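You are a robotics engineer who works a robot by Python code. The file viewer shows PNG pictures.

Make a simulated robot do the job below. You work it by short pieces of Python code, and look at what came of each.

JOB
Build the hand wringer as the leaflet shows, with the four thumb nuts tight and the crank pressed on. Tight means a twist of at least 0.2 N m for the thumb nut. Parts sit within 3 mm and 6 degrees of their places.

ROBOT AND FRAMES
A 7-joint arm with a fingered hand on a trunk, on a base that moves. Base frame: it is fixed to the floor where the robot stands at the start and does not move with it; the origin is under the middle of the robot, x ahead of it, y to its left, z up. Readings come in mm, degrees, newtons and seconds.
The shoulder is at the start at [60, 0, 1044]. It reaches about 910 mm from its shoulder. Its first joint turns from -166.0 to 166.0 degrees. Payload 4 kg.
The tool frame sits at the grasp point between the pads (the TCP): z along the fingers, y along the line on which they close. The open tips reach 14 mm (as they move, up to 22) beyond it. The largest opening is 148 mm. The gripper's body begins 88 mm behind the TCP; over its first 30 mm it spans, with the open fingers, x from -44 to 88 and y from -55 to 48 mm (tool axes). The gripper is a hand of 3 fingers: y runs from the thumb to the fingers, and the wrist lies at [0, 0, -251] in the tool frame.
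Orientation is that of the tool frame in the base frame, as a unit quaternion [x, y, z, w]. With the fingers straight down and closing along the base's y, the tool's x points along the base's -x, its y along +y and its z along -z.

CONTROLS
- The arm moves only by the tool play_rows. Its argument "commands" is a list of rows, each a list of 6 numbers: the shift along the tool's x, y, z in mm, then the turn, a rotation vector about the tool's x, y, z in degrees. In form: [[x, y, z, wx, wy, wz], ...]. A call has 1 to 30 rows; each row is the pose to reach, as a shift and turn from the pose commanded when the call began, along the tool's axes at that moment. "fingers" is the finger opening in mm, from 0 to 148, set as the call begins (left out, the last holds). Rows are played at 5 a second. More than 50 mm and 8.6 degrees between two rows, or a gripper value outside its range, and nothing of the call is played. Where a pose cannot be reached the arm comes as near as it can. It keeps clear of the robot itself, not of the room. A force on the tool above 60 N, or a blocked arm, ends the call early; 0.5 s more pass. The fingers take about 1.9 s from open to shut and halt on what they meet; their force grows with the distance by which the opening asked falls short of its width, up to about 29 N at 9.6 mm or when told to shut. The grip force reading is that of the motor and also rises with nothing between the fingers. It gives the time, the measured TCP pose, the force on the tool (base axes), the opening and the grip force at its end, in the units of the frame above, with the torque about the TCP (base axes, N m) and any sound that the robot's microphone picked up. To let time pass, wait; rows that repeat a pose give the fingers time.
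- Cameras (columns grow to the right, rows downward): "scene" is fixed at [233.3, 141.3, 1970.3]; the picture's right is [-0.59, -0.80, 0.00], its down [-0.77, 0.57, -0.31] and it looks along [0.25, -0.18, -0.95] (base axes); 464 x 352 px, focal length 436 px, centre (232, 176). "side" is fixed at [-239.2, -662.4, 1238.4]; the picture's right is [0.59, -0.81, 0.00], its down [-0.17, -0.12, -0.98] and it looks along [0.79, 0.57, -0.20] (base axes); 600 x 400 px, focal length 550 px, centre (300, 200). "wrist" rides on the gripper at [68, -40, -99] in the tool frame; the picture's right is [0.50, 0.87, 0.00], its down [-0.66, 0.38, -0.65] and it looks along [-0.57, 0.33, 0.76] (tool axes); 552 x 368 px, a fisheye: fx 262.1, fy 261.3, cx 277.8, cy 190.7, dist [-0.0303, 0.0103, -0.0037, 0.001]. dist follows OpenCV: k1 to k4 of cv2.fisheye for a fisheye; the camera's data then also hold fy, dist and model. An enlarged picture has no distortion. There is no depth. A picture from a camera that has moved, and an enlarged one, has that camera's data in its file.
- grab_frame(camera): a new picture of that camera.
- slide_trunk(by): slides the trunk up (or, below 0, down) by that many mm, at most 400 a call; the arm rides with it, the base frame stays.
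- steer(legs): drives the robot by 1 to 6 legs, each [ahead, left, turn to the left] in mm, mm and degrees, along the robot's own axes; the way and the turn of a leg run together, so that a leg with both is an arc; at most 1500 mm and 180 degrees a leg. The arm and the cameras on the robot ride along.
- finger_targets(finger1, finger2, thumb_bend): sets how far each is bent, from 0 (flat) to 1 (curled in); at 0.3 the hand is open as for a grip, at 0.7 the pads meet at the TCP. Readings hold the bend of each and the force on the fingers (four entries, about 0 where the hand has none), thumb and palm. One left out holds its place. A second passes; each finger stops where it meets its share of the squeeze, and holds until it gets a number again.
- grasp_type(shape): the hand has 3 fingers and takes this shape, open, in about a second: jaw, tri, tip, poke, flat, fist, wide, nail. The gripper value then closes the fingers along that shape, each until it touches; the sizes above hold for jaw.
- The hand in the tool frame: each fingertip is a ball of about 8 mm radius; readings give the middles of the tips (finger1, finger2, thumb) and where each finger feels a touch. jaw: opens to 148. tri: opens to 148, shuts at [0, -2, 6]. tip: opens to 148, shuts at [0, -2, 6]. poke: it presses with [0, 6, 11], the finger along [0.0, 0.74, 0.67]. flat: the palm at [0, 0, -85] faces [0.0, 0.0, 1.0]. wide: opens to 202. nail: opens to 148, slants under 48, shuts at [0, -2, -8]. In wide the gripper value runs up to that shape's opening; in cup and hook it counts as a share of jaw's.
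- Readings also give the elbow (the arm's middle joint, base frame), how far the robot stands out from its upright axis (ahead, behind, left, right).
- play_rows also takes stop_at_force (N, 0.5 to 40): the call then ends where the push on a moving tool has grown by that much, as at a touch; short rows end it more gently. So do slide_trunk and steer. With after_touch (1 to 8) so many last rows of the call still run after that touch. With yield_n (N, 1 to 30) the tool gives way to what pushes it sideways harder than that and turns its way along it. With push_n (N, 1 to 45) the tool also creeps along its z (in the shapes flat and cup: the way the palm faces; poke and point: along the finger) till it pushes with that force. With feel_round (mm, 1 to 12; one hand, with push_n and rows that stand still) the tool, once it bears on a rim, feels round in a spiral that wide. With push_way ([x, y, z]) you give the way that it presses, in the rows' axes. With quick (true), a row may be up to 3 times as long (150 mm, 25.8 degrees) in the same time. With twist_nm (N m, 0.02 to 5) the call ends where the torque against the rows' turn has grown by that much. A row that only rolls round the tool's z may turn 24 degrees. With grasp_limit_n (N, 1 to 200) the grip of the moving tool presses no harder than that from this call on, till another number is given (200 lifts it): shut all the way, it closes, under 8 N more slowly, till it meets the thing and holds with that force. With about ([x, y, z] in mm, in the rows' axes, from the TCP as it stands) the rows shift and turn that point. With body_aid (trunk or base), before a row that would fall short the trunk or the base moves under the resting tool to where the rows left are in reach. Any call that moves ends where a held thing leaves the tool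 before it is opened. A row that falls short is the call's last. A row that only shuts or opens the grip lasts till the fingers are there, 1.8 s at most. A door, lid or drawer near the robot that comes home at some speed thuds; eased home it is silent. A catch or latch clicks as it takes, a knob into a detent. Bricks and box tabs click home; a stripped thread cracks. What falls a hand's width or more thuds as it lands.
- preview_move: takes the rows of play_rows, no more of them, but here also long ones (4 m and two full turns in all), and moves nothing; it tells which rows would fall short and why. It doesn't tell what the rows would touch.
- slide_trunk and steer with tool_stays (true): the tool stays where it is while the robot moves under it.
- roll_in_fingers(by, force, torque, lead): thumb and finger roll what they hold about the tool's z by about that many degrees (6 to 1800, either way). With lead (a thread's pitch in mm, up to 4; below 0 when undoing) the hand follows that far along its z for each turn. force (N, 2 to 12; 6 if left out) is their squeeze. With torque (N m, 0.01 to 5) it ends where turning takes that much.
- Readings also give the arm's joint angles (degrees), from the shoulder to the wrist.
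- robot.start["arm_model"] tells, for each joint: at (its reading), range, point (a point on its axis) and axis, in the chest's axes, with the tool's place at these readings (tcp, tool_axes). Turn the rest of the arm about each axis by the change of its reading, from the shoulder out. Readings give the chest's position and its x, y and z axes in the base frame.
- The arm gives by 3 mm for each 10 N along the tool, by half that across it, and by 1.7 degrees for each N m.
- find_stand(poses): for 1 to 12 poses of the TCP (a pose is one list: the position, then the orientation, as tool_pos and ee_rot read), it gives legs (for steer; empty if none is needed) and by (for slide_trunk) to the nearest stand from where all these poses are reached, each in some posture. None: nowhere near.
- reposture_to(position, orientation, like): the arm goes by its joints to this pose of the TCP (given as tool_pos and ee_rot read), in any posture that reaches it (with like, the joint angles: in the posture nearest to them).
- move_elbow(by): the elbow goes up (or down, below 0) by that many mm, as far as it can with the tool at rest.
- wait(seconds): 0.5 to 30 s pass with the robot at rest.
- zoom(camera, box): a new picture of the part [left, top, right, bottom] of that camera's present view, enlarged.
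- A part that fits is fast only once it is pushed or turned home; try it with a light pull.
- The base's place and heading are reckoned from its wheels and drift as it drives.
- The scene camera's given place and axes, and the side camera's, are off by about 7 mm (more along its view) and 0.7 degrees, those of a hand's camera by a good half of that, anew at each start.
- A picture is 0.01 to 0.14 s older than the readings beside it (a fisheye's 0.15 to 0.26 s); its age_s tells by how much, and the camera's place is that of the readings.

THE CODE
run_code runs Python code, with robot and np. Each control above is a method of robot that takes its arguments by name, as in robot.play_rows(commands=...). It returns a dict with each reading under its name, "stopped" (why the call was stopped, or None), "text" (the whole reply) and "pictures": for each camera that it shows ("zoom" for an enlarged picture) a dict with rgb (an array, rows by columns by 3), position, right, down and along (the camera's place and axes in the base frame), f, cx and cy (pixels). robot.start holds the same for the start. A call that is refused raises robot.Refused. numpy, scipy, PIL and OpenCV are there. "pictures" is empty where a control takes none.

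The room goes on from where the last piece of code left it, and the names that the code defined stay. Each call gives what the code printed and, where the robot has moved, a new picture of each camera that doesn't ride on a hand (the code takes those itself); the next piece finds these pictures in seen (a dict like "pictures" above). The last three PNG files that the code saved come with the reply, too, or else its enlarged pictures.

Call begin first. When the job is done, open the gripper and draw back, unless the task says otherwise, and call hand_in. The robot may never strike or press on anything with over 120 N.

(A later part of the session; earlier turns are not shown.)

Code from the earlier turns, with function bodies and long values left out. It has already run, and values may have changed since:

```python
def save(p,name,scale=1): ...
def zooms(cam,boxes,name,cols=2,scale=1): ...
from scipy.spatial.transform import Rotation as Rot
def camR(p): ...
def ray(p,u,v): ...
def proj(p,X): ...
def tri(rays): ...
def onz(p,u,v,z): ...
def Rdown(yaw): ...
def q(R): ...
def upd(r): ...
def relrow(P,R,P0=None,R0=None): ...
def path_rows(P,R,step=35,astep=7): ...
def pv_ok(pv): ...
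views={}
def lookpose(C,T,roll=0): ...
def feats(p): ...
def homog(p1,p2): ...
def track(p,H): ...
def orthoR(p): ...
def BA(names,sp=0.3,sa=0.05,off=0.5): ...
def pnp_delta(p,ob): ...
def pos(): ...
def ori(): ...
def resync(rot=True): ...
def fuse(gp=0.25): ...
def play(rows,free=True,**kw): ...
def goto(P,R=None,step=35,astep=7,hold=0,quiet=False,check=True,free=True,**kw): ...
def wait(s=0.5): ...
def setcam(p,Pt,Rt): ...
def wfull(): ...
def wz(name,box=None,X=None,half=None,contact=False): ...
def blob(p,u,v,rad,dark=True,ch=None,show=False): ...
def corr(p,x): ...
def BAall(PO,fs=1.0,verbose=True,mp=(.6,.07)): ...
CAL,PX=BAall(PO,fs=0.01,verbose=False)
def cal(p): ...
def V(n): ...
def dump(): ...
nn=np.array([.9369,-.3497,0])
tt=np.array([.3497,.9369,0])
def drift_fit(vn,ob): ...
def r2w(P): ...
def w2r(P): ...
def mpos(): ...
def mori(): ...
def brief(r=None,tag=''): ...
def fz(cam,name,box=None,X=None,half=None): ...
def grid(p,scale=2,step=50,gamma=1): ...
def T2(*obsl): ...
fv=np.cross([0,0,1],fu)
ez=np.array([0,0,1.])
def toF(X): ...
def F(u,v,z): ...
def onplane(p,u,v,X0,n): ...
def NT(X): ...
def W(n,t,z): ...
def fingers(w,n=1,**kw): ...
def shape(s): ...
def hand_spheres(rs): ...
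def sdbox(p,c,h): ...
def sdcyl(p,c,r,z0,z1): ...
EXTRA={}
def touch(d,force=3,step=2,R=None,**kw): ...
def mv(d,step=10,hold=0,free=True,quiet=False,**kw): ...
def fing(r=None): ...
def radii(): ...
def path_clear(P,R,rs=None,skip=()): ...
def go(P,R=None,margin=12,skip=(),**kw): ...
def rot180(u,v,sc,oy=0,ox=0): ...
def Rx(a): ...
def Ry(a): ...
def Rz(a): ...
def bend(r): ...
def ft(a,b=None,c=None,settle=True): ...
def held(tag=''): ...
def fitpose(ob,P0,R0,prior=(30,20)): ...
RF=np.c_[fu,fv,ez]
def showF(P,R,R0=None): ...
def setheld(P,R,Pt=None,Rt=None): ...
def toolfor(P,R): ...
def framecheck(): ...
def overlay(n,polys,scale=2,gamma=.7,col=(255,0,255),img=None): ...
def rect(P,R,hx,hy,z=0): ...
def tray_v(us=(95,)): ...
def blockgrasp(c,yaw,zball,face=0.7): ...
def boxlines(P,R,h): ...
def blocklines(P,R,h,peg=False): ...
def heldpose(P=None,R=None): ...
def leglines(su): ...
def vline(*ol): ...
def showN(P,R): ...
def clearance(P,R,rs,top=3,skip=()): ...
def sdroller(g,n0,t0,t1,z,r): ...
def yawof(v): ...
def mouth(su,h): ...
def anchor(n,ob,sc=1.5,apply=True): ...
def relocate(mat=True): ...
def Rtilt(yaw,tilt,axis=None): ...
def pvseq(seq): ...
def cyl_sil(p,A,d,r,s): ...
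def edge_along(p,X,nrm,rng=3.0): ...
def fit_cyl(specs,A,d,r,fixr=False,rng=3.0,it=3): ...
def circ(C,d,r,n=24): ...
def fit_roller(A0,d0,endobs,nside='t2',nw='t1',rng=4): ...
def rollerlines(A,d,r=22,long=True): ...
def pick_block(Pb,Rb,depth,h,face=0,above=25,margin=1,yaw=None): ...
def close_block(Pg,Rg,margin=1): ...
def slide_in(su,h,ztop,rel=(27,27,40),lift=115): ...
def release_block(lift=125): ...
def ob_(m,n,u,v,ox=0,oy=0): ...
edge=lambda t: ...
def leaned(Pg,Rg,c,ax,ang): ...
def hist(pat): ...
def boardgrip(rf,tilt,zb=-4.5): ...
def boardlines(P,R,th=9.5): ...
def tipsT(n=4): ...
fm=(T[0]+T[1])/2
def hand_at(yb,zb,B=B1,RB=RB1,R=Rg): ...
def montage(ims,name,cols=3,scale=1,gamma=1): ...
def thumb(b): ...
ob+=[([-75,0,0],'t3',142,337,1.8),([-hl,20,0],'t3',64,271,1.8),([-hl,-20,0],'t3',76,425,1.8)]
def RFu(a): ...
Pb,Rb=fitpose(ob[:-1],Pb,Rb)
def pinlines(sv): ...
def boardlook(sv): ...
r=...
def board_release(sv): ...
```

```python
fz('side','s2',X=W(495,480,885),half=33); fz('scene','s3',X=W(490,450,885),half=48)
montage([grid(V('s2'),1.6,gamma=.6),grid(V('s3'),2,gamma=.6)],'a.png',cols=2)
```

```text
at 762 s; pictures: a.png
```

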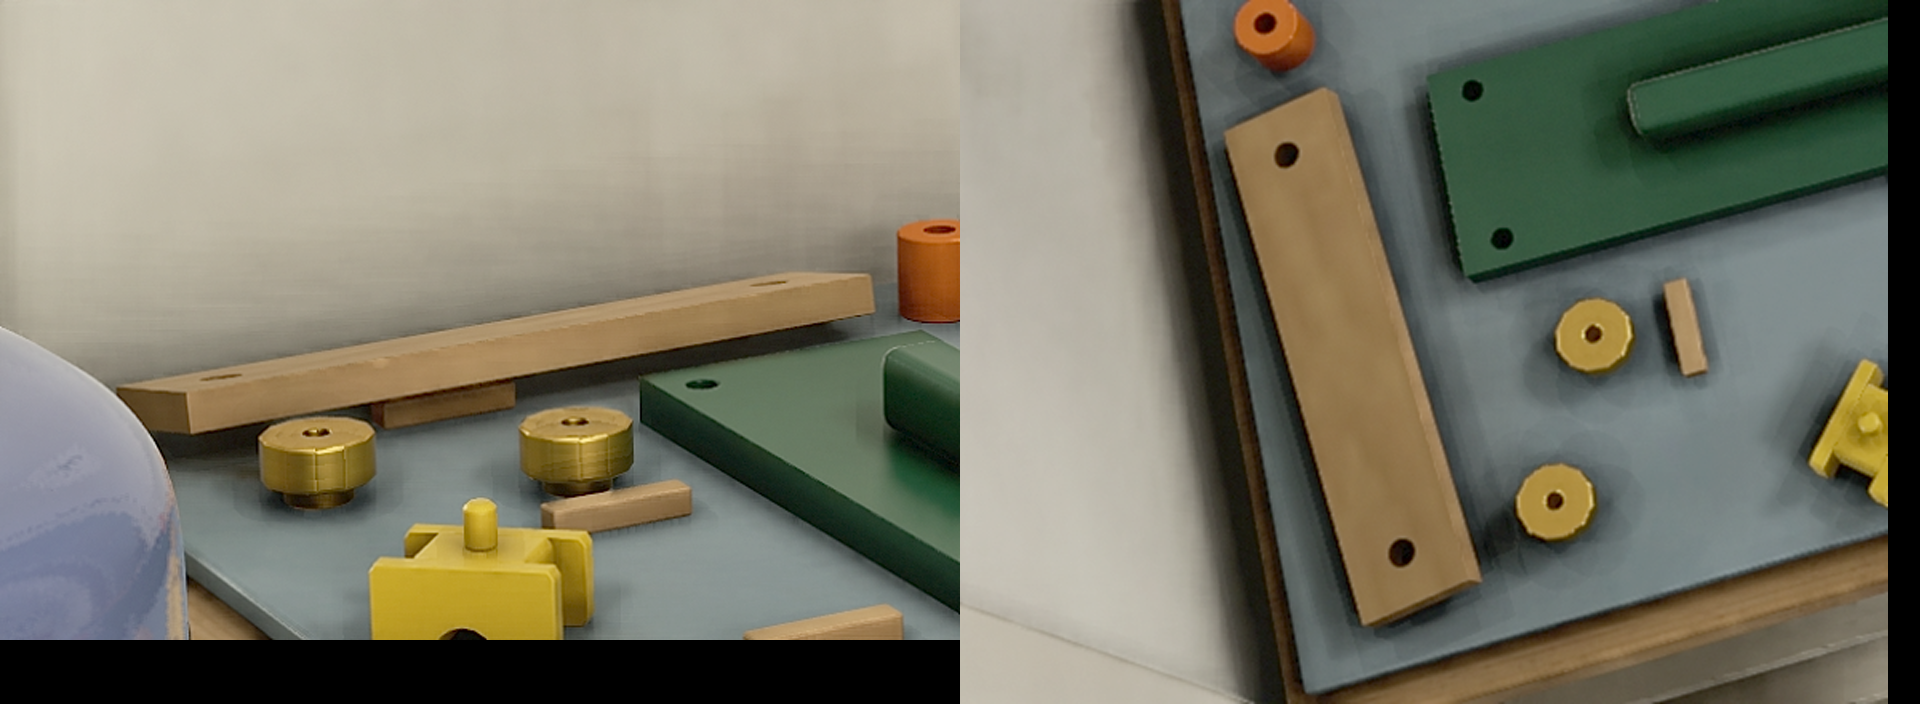

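```python
def boardlines(P,R,th=10):
    return boxlines(P-R[:,2]*th/2,R,[93,20,th/2])+[circ(P+R[:,0]*s*75,R[:,2],4.7) for s in(-1,1)]
hl=93
ob=[(m,'s2',u,v,1.6) for m,u,v in(([-hl,-20,0],189,393),([-hl,-20,-10],191,433),([-hl,20,0],118,387),([hl,-20,0],871,275),([hl,-20,-10],875,312),([-75,0,0],220,377),([75,0,0],771,283))]
ob+=[(m,'s3',u-960,v,2) for m,u,v in(([hl,20,0],1225,131),([hl,-20,0],1328,87),([-hl,-20,0],1469,573),([-hl,20,0],1363,622),([75,0,0],1286,154),([-75,0,0],1401,552))]
B2,RB2=fitpose(ob,W(495,480,882),np.c_[nn,tt,ez]); print(NT(B2),np.degrees(Rot.from_matrix(np.c_[nn,tt,ez].T@RB2).as_rotvec()))
for nm,(a,b_) in dict(nutB=((576,422),(1593,334)),nutC=((316,433),(1554,500)),or2=((941,229),(1264,22))).items():
    X,e=T2(('s2',*a,1.6),('s3',b_[0]-960,b_[1],2)); print(nm,NT(X),e); PX[nm]=X
EXTRA['board2']=lambda f,g: sdbox((g@np.array([nn,tt,ez])-B2)@RB2,[0,0,-5],[93,20,5])
Rflip=np.c_[[-1,0,0],[0,1,0],[0,0,-1.]]
for frac in(1,.5,0):
    Rl=Rot.from_rotvec(Rot.from_matrix(RB2@Rdown(yawof(RB2[:,1])).T@np.eye(3)).as_rotvec()*0).as_matrix()
    R0=Rdown(yawof(RB2[:,1])); R1=RB2@Rflip; R=R0@Rot.from_rotvec(frac*Rot.from_matrix(R0.T@R1).as_rotvec()).as_matrix()
    P=B2+RB2@[0,30,-3]-R@fm
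    print(frac,NT(P),clearance(P,R,[84,84,22],5))
```

```text
fit residuals [0.6 0.4 0.5 0.6 0.9 0.7 0.3 0.4 1.3 1.8 0.9 0.4 0.4]
[499.6 477.5 882.9] [-11.4   0.7   5.3]
nutB [480.9 393.9 883.5] [0.1, 0.1]
nutC [427.9 418.3 883.6] [0.2, 0.2]
or2 [621.4 481.7 889.3] [0.0, 0.0]
1 [501.2 466.2 887.4] [(-27.9, 'wall', 42), (-15.8, 'switch', 42), (-3.5, 'mat', 12), (1.2, 'board2', 2), (6.8, 'bar', 22)]
0.5 [501.2 465.1 883.3] [(-2.8, 'mat', 12), (-2.0, 'wall', 42), (-1.0, 'switch', 42), (0.5, 'board2', 2), (2.3, 'bar', 22)]
0 [501.2 464.3 879.2] [(-2.8, 'mat', 22), (-1.7, 'bar', 22), (-0.5, 'board2', 2), (14.9, 'wall', 12), (19.3, 'nutB', 21)]
at 762 s; pictures: none, as the robot has not moved
```

```python
EXTRA['nutB']=lambda f,g: sdcyl(g,NT(PX['nutB']),13.5,869,883.5); EXTRA['nutC']=lambda f,g: sdcyl(g,NT(PX['nutC']),13.5,869,883.5)
yw=yawof(RB2[:,1]); R0=Rdown(yw); xh=RB2[:,0]*[1,1,0]; yh=R0[:,1]
Rg=Rot.from_rotvec(np.radians(-2.5)*xh).as_matrix()@R0
r=ft(bend(83),bend(83),0.62); T=tipsT(2); print(T); fm=(T[0]+T[1])/2
def hand2(yb,zb,xb=-5): return np.r_[(B2+yh*yb+xh*xb)[:2],zb]-Rg@fm
for zb in(960,920,890,878.3): print(zb,NT(hand2(30,zb)),clearance(hand2(30,zb),Rg,radii(),5))
go(W(470,150,1090),Rdown(0)); go(W(480,380,1020),Rdown(yw)); go(hand2(27,960),Rg,step=15,margin=8); go(hand2(30,900),Rg,step=8,margin=6,stop_at_force=3); r=wait(); brief(r); print(r['joint angles'])
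wz('t1',box=[128,0,428,300]); fz('side','t2',X=B2,half=33)
montage([overlay('t1',boardlines(B2,RB2),scale=1.5),overlay('t2',boardlines(B2,RB2),scale=1.55)],'a.png',cols=2)
```

```text
[[ 71.9  41.9   5.5]
 [-72.4  42.1   5.4]
 [ -0.5 -21.7   5. ]]
960 [495.5 465.3 967.3] [(11.8, 'wall', 42), (18.6, 'switch', 42), (29.1, 'casing', 2), (68.6, 'board2', 22), (76.4, 'bar', 22)]
920 [495.5 465.3 927.3] [(11.8, 'wall', 42), (14.1, 'switch', 42), (29.1, 'casing', 2), (30.0, 'board2', 22), (37.9, 'bar', 22)]
890 [495.5 465.3 897.3] [(5.5, 'board2', 2), (11.8, 'wall', 42), (13.1, 'bar', 22), (14.0, 'mat', 2), (14.1, 'switch', 42)]
878.3 [495.5 465.3 885.6] [(1.4, 'board2', 2), (2.3, 'mat', 2), (6.9, 'bar', 22), (11.8, 'wall', 42), (14.1, 'switch', 42)]
 t 766.6 pos [ 493.1  -24.9 1089.2] F [-0.1 -0.4  0.8] T [0.02, 0.02, -0.02] w 80.3 gf 0.1 elb_nt 179 204 stop None 
  off by [ 3.   0.5 -2.9] [0.1 0.1 0.1]
 t 769.4 pos [ 585.6  188.6 1017.1] F [ 0.3 -0.1  0.4] T [0.03, 0.01, 0.03] w 80.3 gf 0.0 elb_nt 293 195 stop None 
  off by [-2.6 -2.2  3.8] [-0.3  0.1  0.1]
 t 771.3 pos [623.5 257.5 971.1] F [-0.9  0.7  0.1] T [0.02, -0.05, 0.01] w 80.3 gf 0.1 elb_nt 361 249 stop None 
 t 774.2 pos [628.2 264.3 906.4] F [ 0.   0.  -0.4] T [-0.01, 0.0, 0.01] w 80.3 gf 0.1 elb_nt 388 273 stop None 
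 t 774.7 pos [628.1 264.4 906.8] F [ 0.   0.2 -0.9] T [0.01, 0.0, -0.02] w 80.3 gf 0.0 elb_nt 388 270 stop None 
[-10.9, 40.8, 36.5, 109.5, -37.6, 43.9, -25.9]
at 775 s; pictures: scene, side, a.png
```

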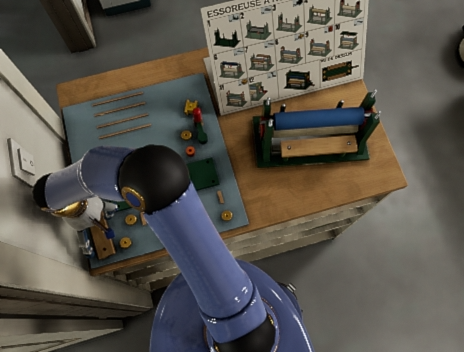

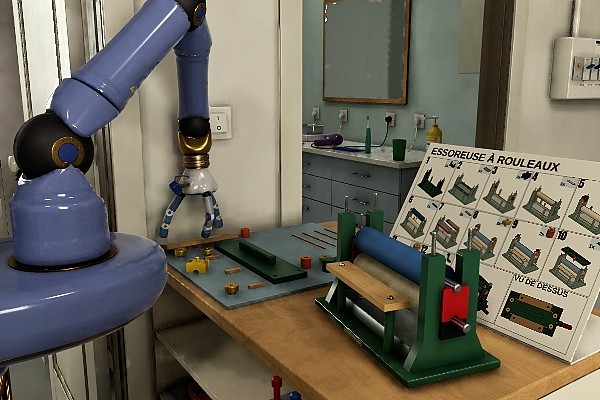

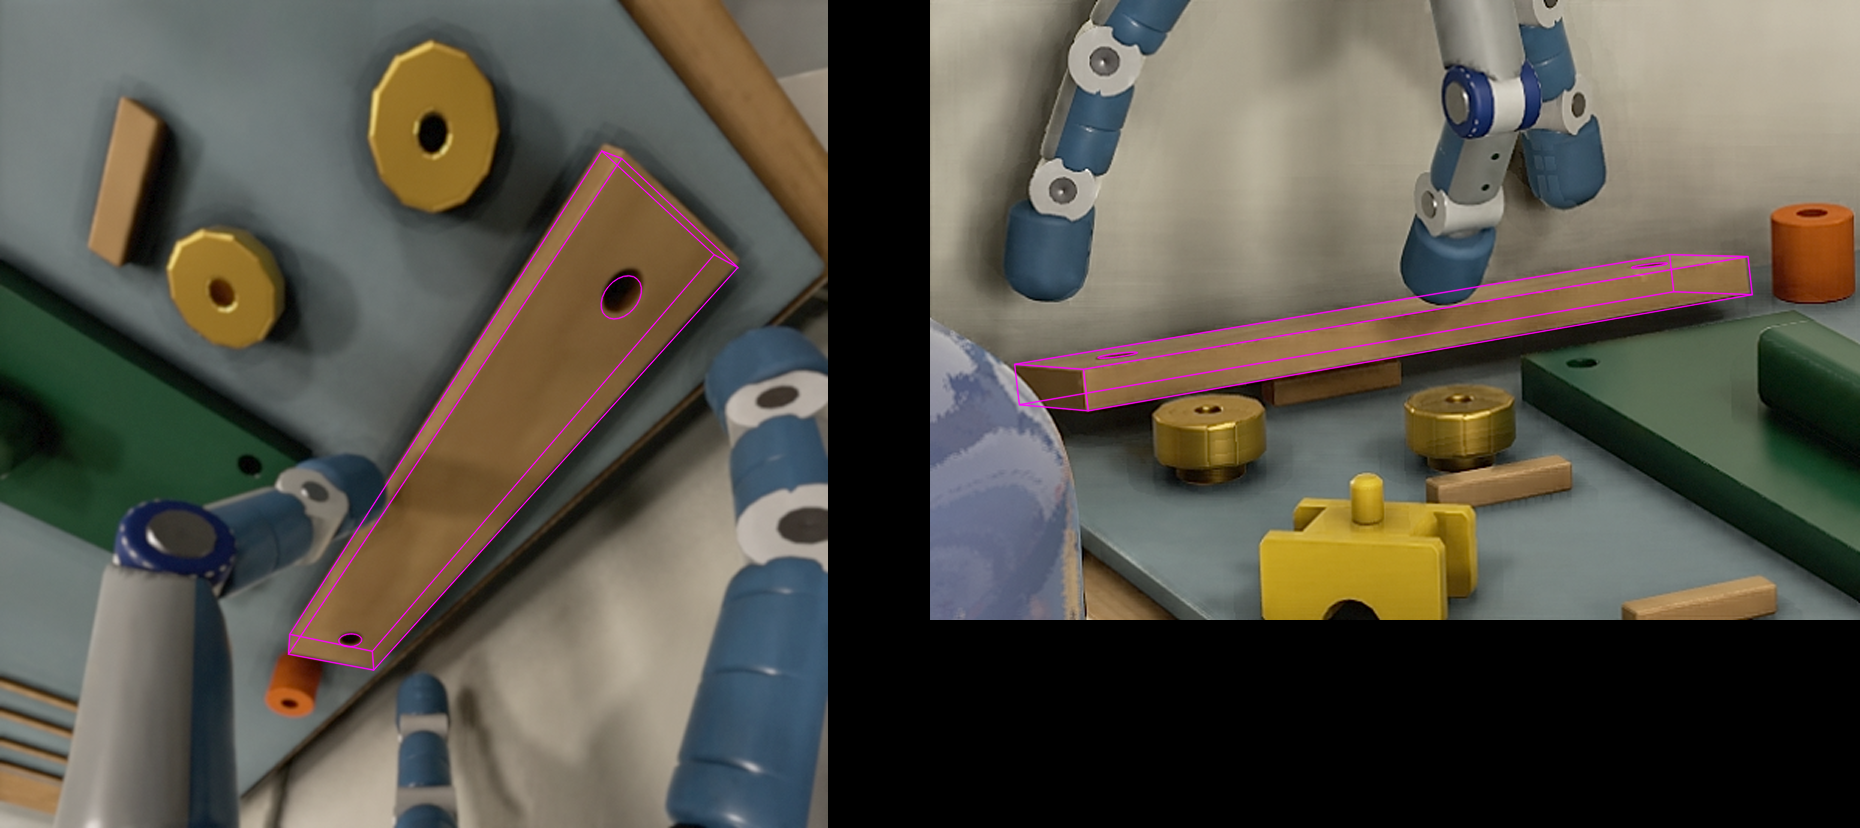

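```python
r=go(hand2(30.5,881),Rg,step=2,margin=0,stop_at_force=2.5); fing(r)
r=touch([0,0,-6],force=1.5,step=.5); r=wait(); fing(r); print(NT(mpos()+ori()@fm))
mv([0,0,0.5],free=False,quiet=True); mv(-yh*3,step=1,free=False,stop_at_force=2); r=wait(); fing(r); print(NT(mpos()+ori()@fm))
r=thumb(0.67); r=thumb(0.70)
fz('side','t2',X=B2,half=33); wz('t1',box=[128,0,428,300])
montage([overlay('t1',boardlines(B2,RB2),scale=1.5),overlay('t2',boardlines(B2,RB2),scale=1.55)],'a.png',cols=2)
```

```text
t 777.0 pos [628.4 263.5 887.7] F [0.5 0.1 0. ] T [-0.01, 0.03, 0.01] w 80.3 gf 0.0 elb_nt 394 278 stop None 
   w 80.3 gf 0.0 ff [0.0, 0.1, 0.0, 0.0, 0.1, 0.0] tips [[71.9, 41.9, 5.5], [-72.4, 42.1, 5.4], [-0.5, -21.7, 5.0]] touch None F [0.5, 0.1, 0.0]
 t 780.1 pos [628.3 265.  882.4] F [-0.5 -0.1  0.1] T [0.03, 0.02, 0.02] w 80.2 gf 0.7 elb_nt 399 278 stop stopped in row 12: the force on the tool changed by as much as was asked; the commanded pose now lies on the row's line, as far along as the tool got {'stopped in row 12': "the force on the tool changed by as much as was asked; the commanded pose now lies on the row's line, as far along as the tool got"}
   w 80.0 gf 0.6 ff [1.1, 0.5, 0.1, 0.0, 0.0, 0.0] tips [[71.3, 42.0, 5.8], [-71.7, 41.9, 5.1], [-0.5, -21.7, 5.0]] touch [[70.7, 41.4, 13.1], [-72.5, 41.8, 12.7], None] F [-0.64, -0.05, 1.12]
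[492.3 509.6 875.4]
 t 781.7 pos [627.8 265.8 882.3] F [-0.1  0.1  1.2] T [0.01, -0.01, 0.01] w 80.8 gf 0.4 elb_nt 399 279 stop stopped in row 1: the held thing left the tool; the commanded pose is now the measured one {'stopped in row 1': 'the held thing left the tool; the commanded pose is now the measured one'}
 t 783.0 pos [627.2 261.9 881.3] F [0.2 0.5 1. ] T [0.08, 0.0, -0.01] w 81.2 gf 0.7 elb_nt 397 278 stop None 
   w 79.9 gf 0.4 ff [0.8, 0.6, 0.0, 0.0, 0.0, 0.0] tips [[72.2, 40.0, 4.8], [-71.2, 40.6, 5.4], [-0.5, -21.7, 5.0]] touch [[71.4, 39.8, 10.0], [-72.4, 40.8, 12.7], None] F [-0.02, 0.43, 1.46]
[492.1 506.4 874.1]
   w 75.5 gf 4.2 ff [2.9, 2.2, 0.0, 0.0, 3.9, 0.0] tips [[72.0, 42.2, 4.9], [-72.6, 41.4, 4.4], [-0.1, -11.3, 5.3]] touch [[71.5, 36.9, 4.5], [-71.7, 36.9, 3.6], [0.6, -5.9, 4.4]] F [0.0, 0.3, 0.96]
     bend [0.29, 0.28, 0.67]
   w 74.9 gf 8.0 ff [1.8, 2.2, 0.0, 0.1, 11.7, 0.1] tips [[72.0, 42.2, 4.9], [-71.2, 42.8, 5.8], [0.0, -10.8, 8.8]] touch [[72.3, 35.2, 1.2], [-70.6, 36.4, 3.3], [-0.2, -9.2, 13.6]] F [0.16, 0.18, 8.05]
     bend [0.29, 0.29, 0.71]
at 787 s; pictures: scene, side, a.png
```

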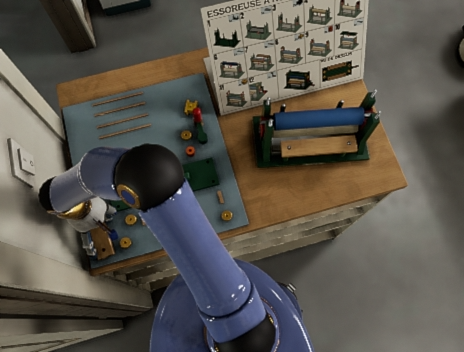

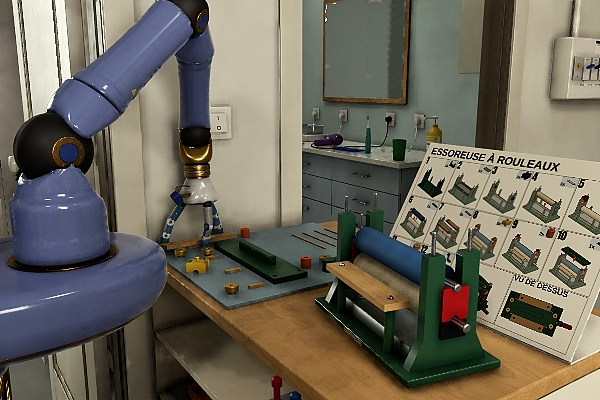

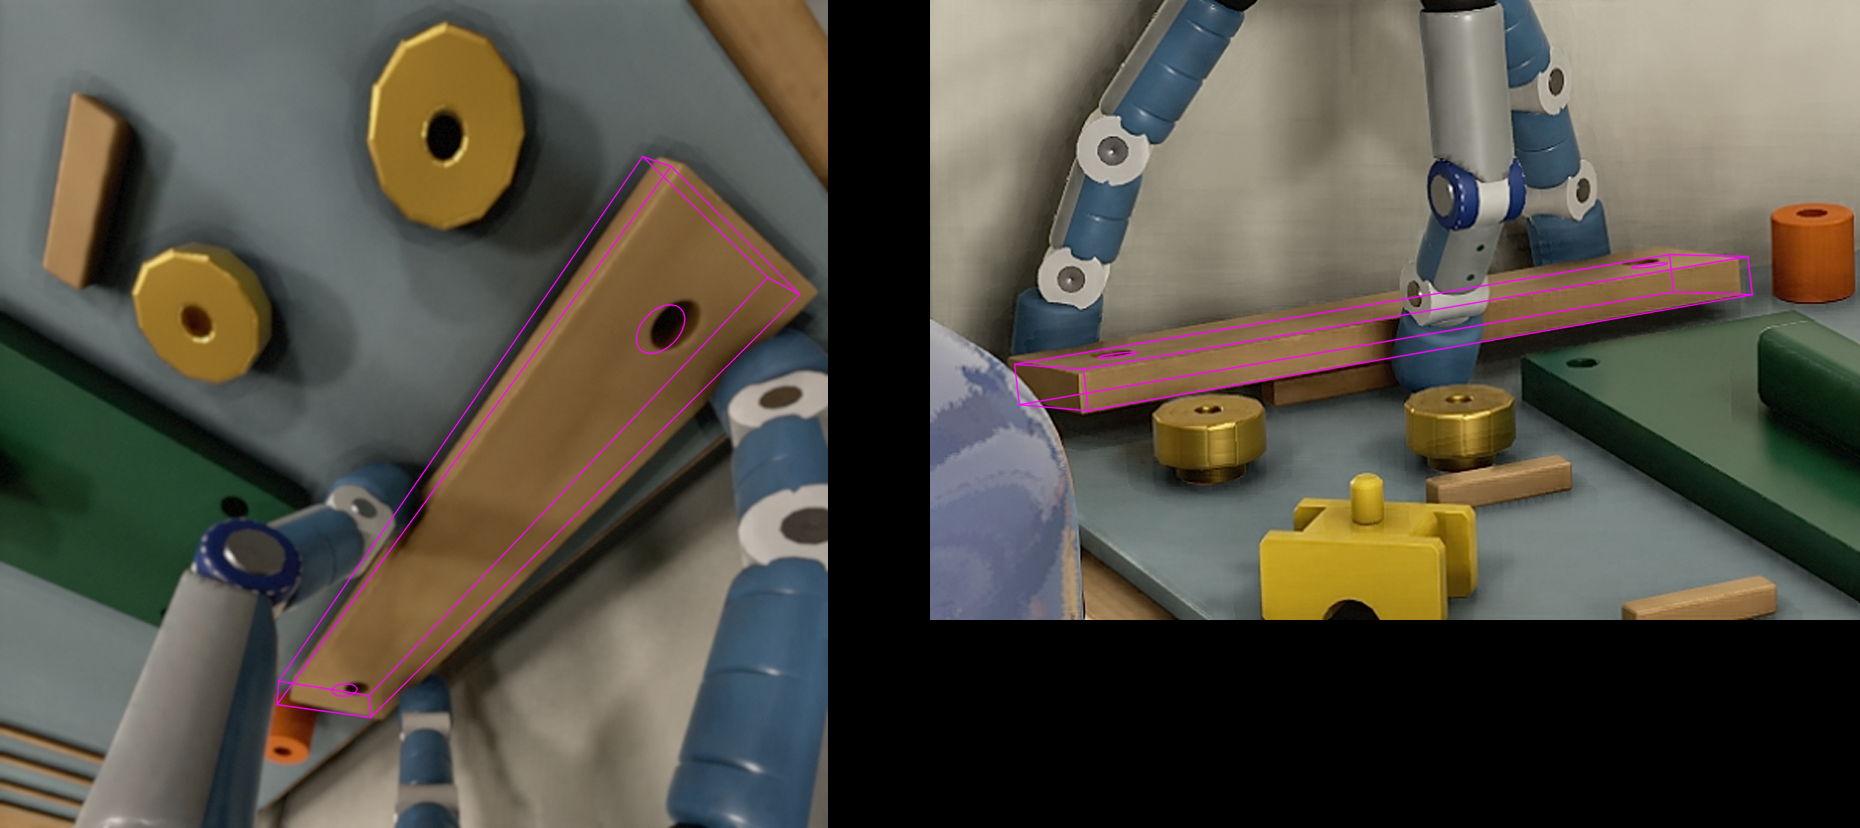

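```python
upd(robot.finger_targets(finger1=bend(83),finger2=bend(83),thumb_bend=0.62)); r=wait(.6); fing(r)
resync(rot=False)
Rg=Rot.from_rotvec(np.radians(-3.5)*xh).as_matrix()@R0; print(clearance(hand2(27.5,877.5),Rg,radii(),5))
r=go(hand2(27.5,877.6),Rg,step=1,astep=.5,margin=-3,stop_at_force=3); r=wait(); fing(r); print(NT(mpos()+ori()@fm))
r=thumb(0.665)
upd(robot.finger_targets(finger1=0.305,finger2=0.305)); r=wait(.6); fing(r); print(r['bend'])
fz('side','t2',X=B2,half=33); wz('t1',box=[128,0,428,300])
montage([overlay('t1',boardlines(B2,RB2),scale=1.5),overlay('t2',boardlines(B2,RB2),scale=1.55)],'a.png',cols=2)
```

```text
w 84.4 gf 2.5 ff [0.0, 0.0, 0.0, 0.0, 4.5, 0.1] tips [[72.0, 42.2, 4.9], [-72.4, 42.3, 5.4], [-0.4, -27.7, 7.9]] touch [None, None, [-0.2, -28.5, 16.9]] F [0.97, 1.56, 4.07]
[(-1.0, 'board2', 2), (1.6, 'mat', 2), (4.1, 'bar', 22), (9.8, 'wall', 42), (12.7, 'switch', 42)]
 t 789.9 pos [626.  259.6 884.4] F [-0.4 -0.1  0.1] T [-0.01, 0.01, 0.02] w 83.3 gf 0.4 elb_nt 398 281 stop None 
   w 84.1 gf 0.0 ff [0.1, 0.2, 0.0, 0.1, 0.3, 0.1] tips [[72.0, 42.2, 4.9], [-71.9, 41.3, 4.4], [0.3, -26.3, 8.1]] touch [None, None, [-2.0, -28.2, 17.3]] F [0.09, 0.53, 0.19]
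[492.1 503.8 876.5]
   w 75.5 gf 0.6 ff [0.9, 1.0, 0.0, 0.2, 1.0, 0.0] tips [[72.5, 40.7, 5.9], [-72.3, 41.1, 6.5], [-0.9, -13.6, 6.2]] touch [[71.1, 33.5, 1.4], [-71.1, 34.8, 3.9], [-0.9, -6.4, 6.2]] F [0.22, 0.04, 0.76]
     bend [0.3, 0.29, 0.67]
   w 76.0 gf 0.0 ff [0.1, 0.1, 0.0, 0.0, 0.2, 0.0] tips [[71.1, 41.2, 5.9], [-71.4, 42.1, 4.9], [0.6, -15.5, 6.3]] touch None F [0.09, -0.39, 0.01]
[0.3, 0.29, 0.66]
at 794 s; pictures: scene, side, a.png
```

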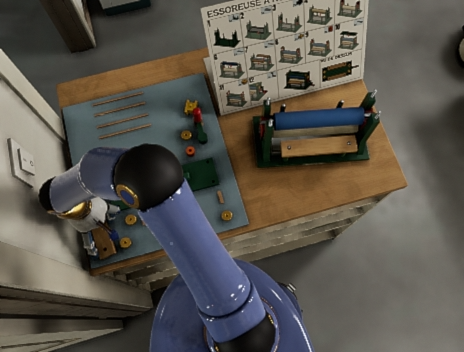

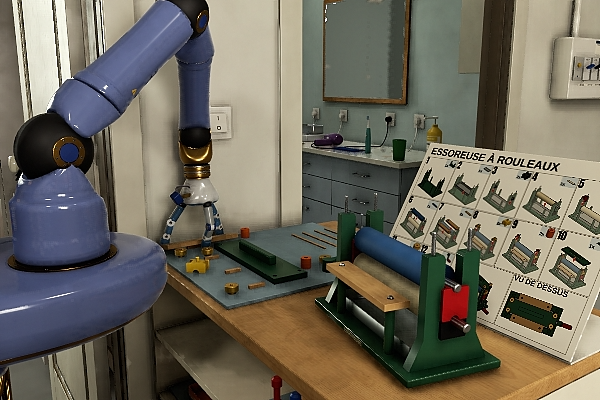

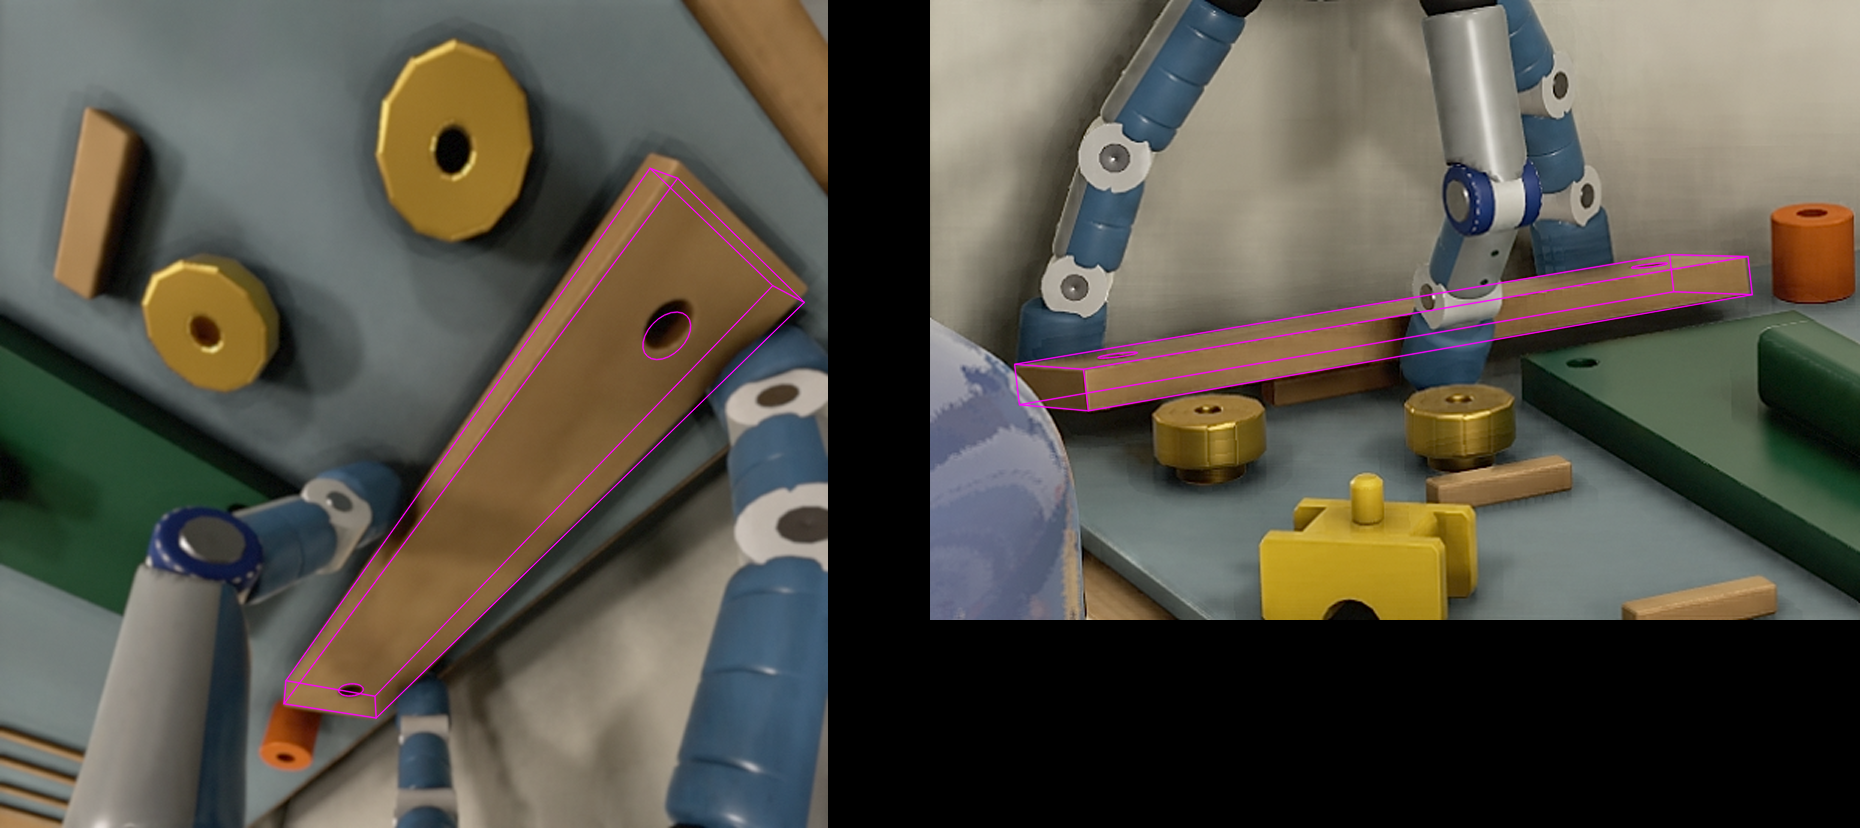

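```python
mv([0,0,1.8],step=.6,hold=1,free=False,quiet=True); r=wait(); print(NT(mpos()+ori()@fm))
r=thumb(0.70)
upd(robot.finger_targets(finger1=0.315,finger2=0.315)); r=wait(.6); fing(r); print(r['bend'])
r=mv([0,0,6],step=1.5,hold=2,free=False); r=wait(2); fing(r)
fz('side','t2',X=B2,half=33); wz('t1',box=[128,0,428,300])
montage([overlay('t1',boardlines(B2+[0,0,6],RB2),scale=1.5),overlay('t2',boardlines(B2+[0,0,6],RB2),scale=1.55)],'a.png',cols=2)
```

```text
[492.  502.9 877.8]
   w 73.8 gf 6.6 ff [3.1, 3.6, 0.0, 0.0, 6.5, 0.0] tips [[70.7, 41.8, 4.8], [-71.0, 42.5, 5.6], [0.2, -11.3, 8.0]] touch [[70.9, 35.9, 2.3], [-70.8, 35.9, 4.8], [0.7, -5.3, 7.8]] F [-0.03, 0.22, 0.52]
     bend [0.29, 0.29, 0.7]
   w 72.5 gf 7.3 ff [3.9, 3.3, 0.0, 0.0, 6.9, 0.0] tips [[71.1, 40.5, 5.8], [-73.6, 43.4, 3.6], [-0.7, -10.6, 6.7]] touch [[69.7, 34.7, 1.4], [-73.9, 36.0, 3.1], [0.1, -4.9, 7.2]] F [0.18, 0.05, -0.27]
[0.3, 0.27, 0.7]
 t 800.2 pos [626.5 260.1 890.6] F [-0.4  0.6  0.2] T [0.01, 0.01, 0.0] w 72.5 gf 7.1 elb_nt 392 275 stop None 
   w 72.5 gf 7.7 ff [4.0, 3.1, 0.1, 0.1, 7.0, 0.0] tips [[71.1, 40.5, 5.8], [-73.6, 43.4, 3.6], [-0.7, -10.6, 6.7]] touch [[70.1, 35.3, 1.6], [-74.1, 36.8, 2.9], [0.5, -5.5, 7.0]] F [-0.09, -0.03, -0.51]
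at 802 s; pictures: scene, side, a.png
```

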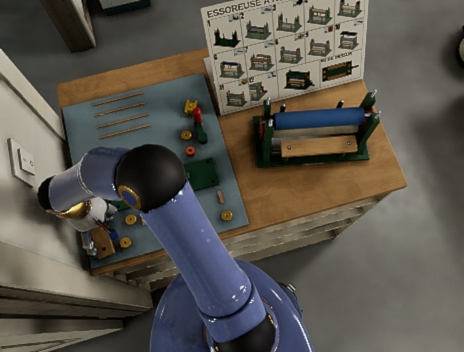

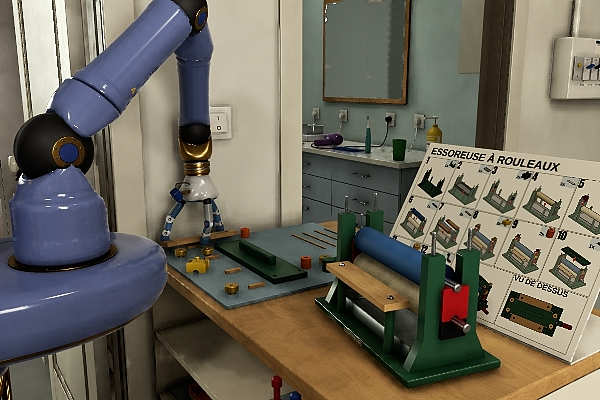

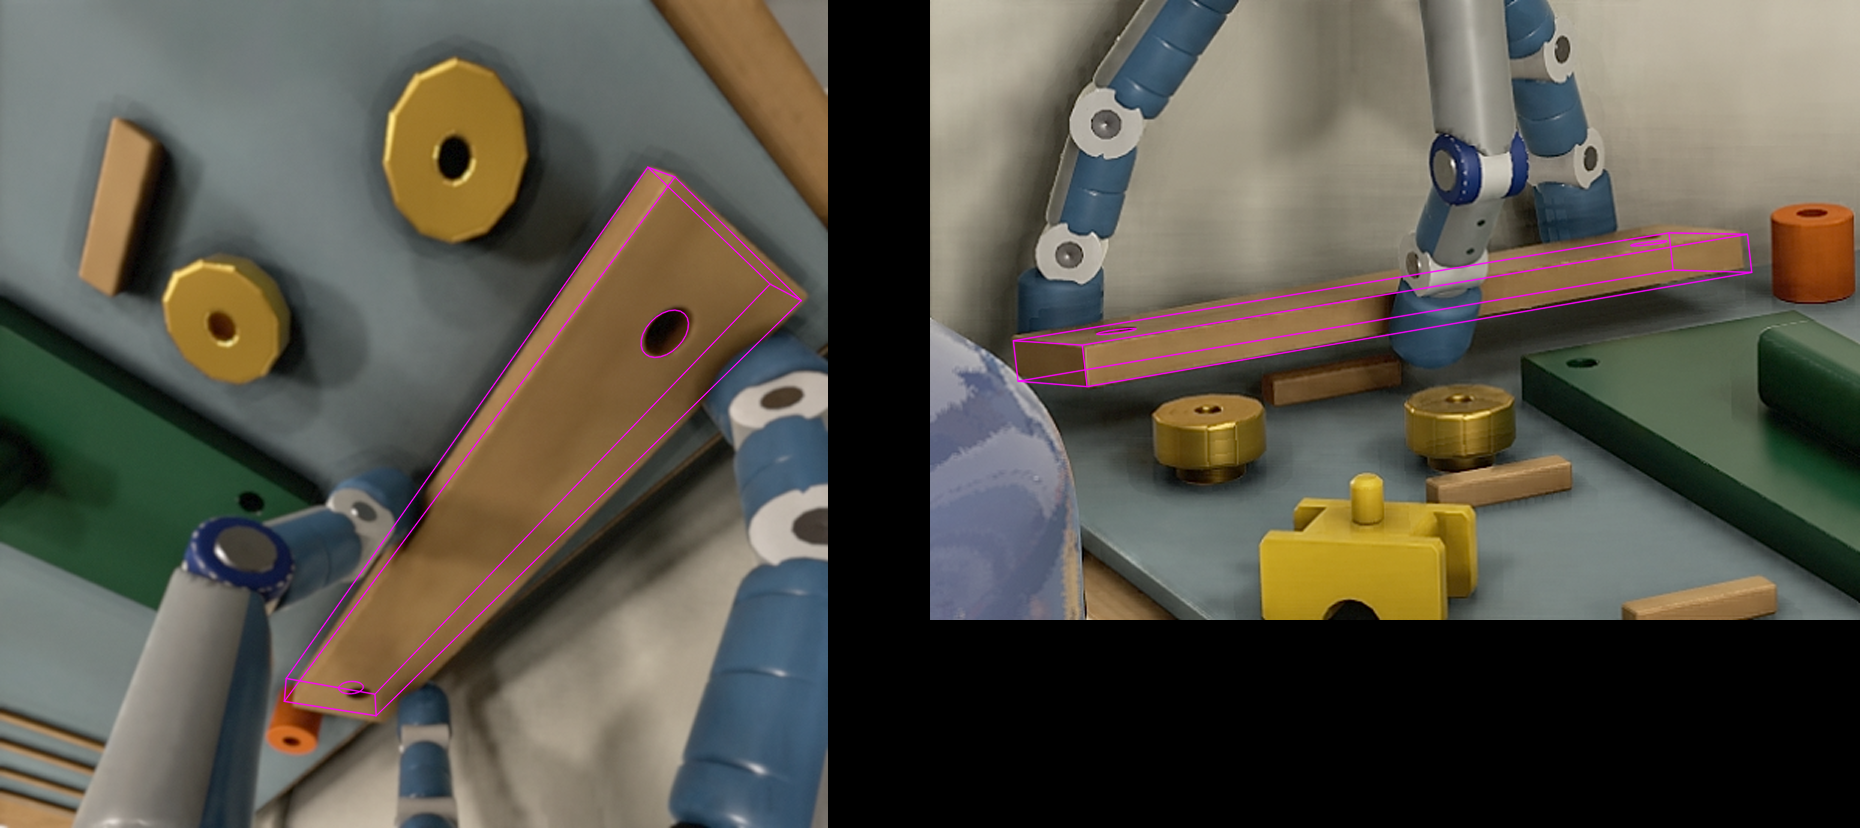

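```python
EXTRA.pop('board2'); setheld(B2+[0,0,6.7]+yh*1,Rot.from_rotvec(np.radians(1.2)*xh).as_matrix()@RB2)
wz('g0',box=[128,0,428,300])
go(pos()+[0,0,30]-tt*3,step=5,margin=2); held()
go(W(520,350,935),Rdown(yw),step=10,margin=5); held()
go(W(540,300,960),Rdown(148),step=10,astep=4,margin=5); held(); r=wait(4); fing(r); print(r['joint angles'])
wz('g1',box=[128,0,428,300]); fz('side','t2',X=heldpose()[0],half=36)
Lb=boardlines(*heldpose())
montage([views['g0'],overlay('g1',Lb,scale=1,gamma=1),overlay('t2',Lb,scale=1.05)],'a.png',cols=3)
```

```text
t 803.9 pos [624.4 258.1 921.6] F [-0.8  0.3 -0.5] T [-0.05, 0.0, -0.02] w 72.5 gf 7.0 elb_nt 379 266 stop None 
 t 806.8 pos [609.8 143.6 933.5] F [-0.9 -0.2 -0.3] T [-0.02, -0.02, -0.01] w 72.4 gf 7.0 elb_nt 358 190 stop None 
 t 810.9 pos [610.5  91.8 960.8] F [ 0.2 -1.  -0.6] T [-0.05, -0.04, 0.02] w 72.4 gf 7.3 elb_nt 356 109 stop None 
   w 72.4 gf 6.9 ff [3.9, 3.2, 0.0, 0.0, 7.0, 0.1] tips [[71.1, 40.5, 5.8], [-74.8, 43.0, 3.5], [-0.7, -10.6, 6.7]] touch [[70.2, 35.1, 1.0], [-74.0, 37.1, 2.4], [-0.3, -5.1, 6.7]] F [0.03, 0.09, -0.48]
[32.5, 37.9, 59.6, 117.6, -44.2, 50.2, -115.9]
at 815 s; pictures: scene, side, a.png
```

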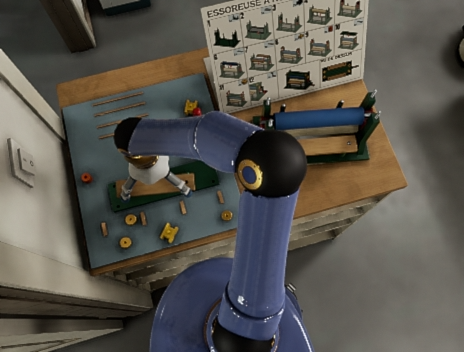

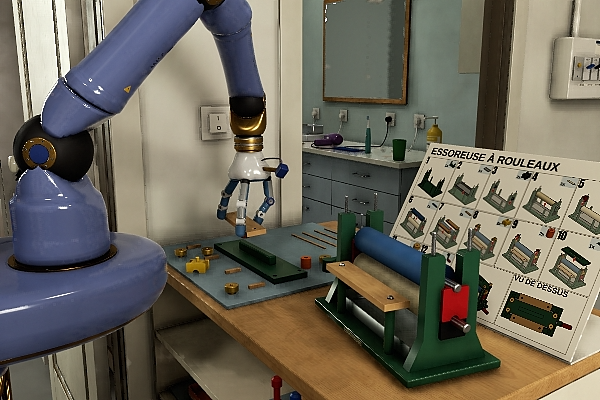

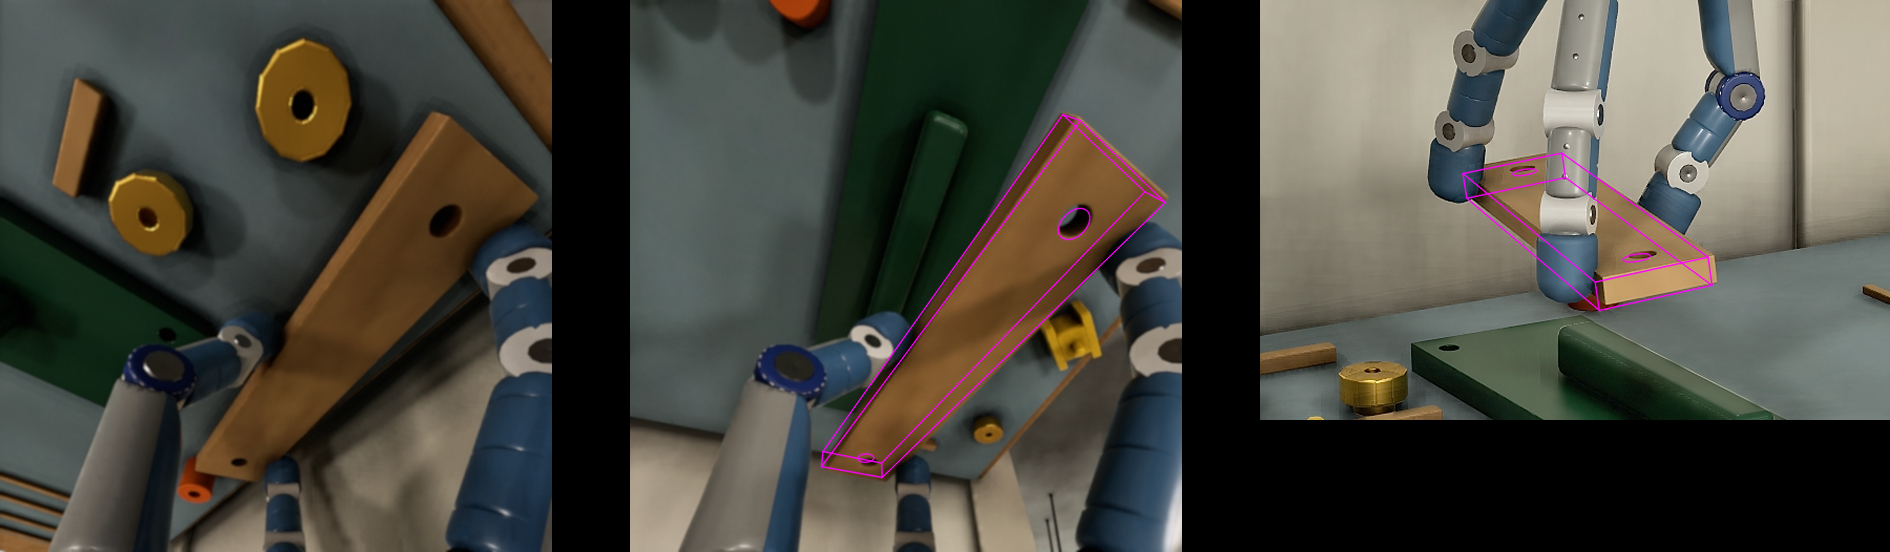

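```python
wz('t1',box=[168,30,428,290]); fz('side','t2',X=heldpose()[0],half=33); fz('scene','t3',X=heldpose()[0],half=33)
montage([grid(V('t1'),1.6,gamma=.6),grid(V('t2'),1.6,gamma=.7)],'a.png',cols=2); montage([grid(V('t3'),2,gamma=.7)],'b.png',cols=1)
```

```text
at 815 s; pictures: a.png, b.png
```

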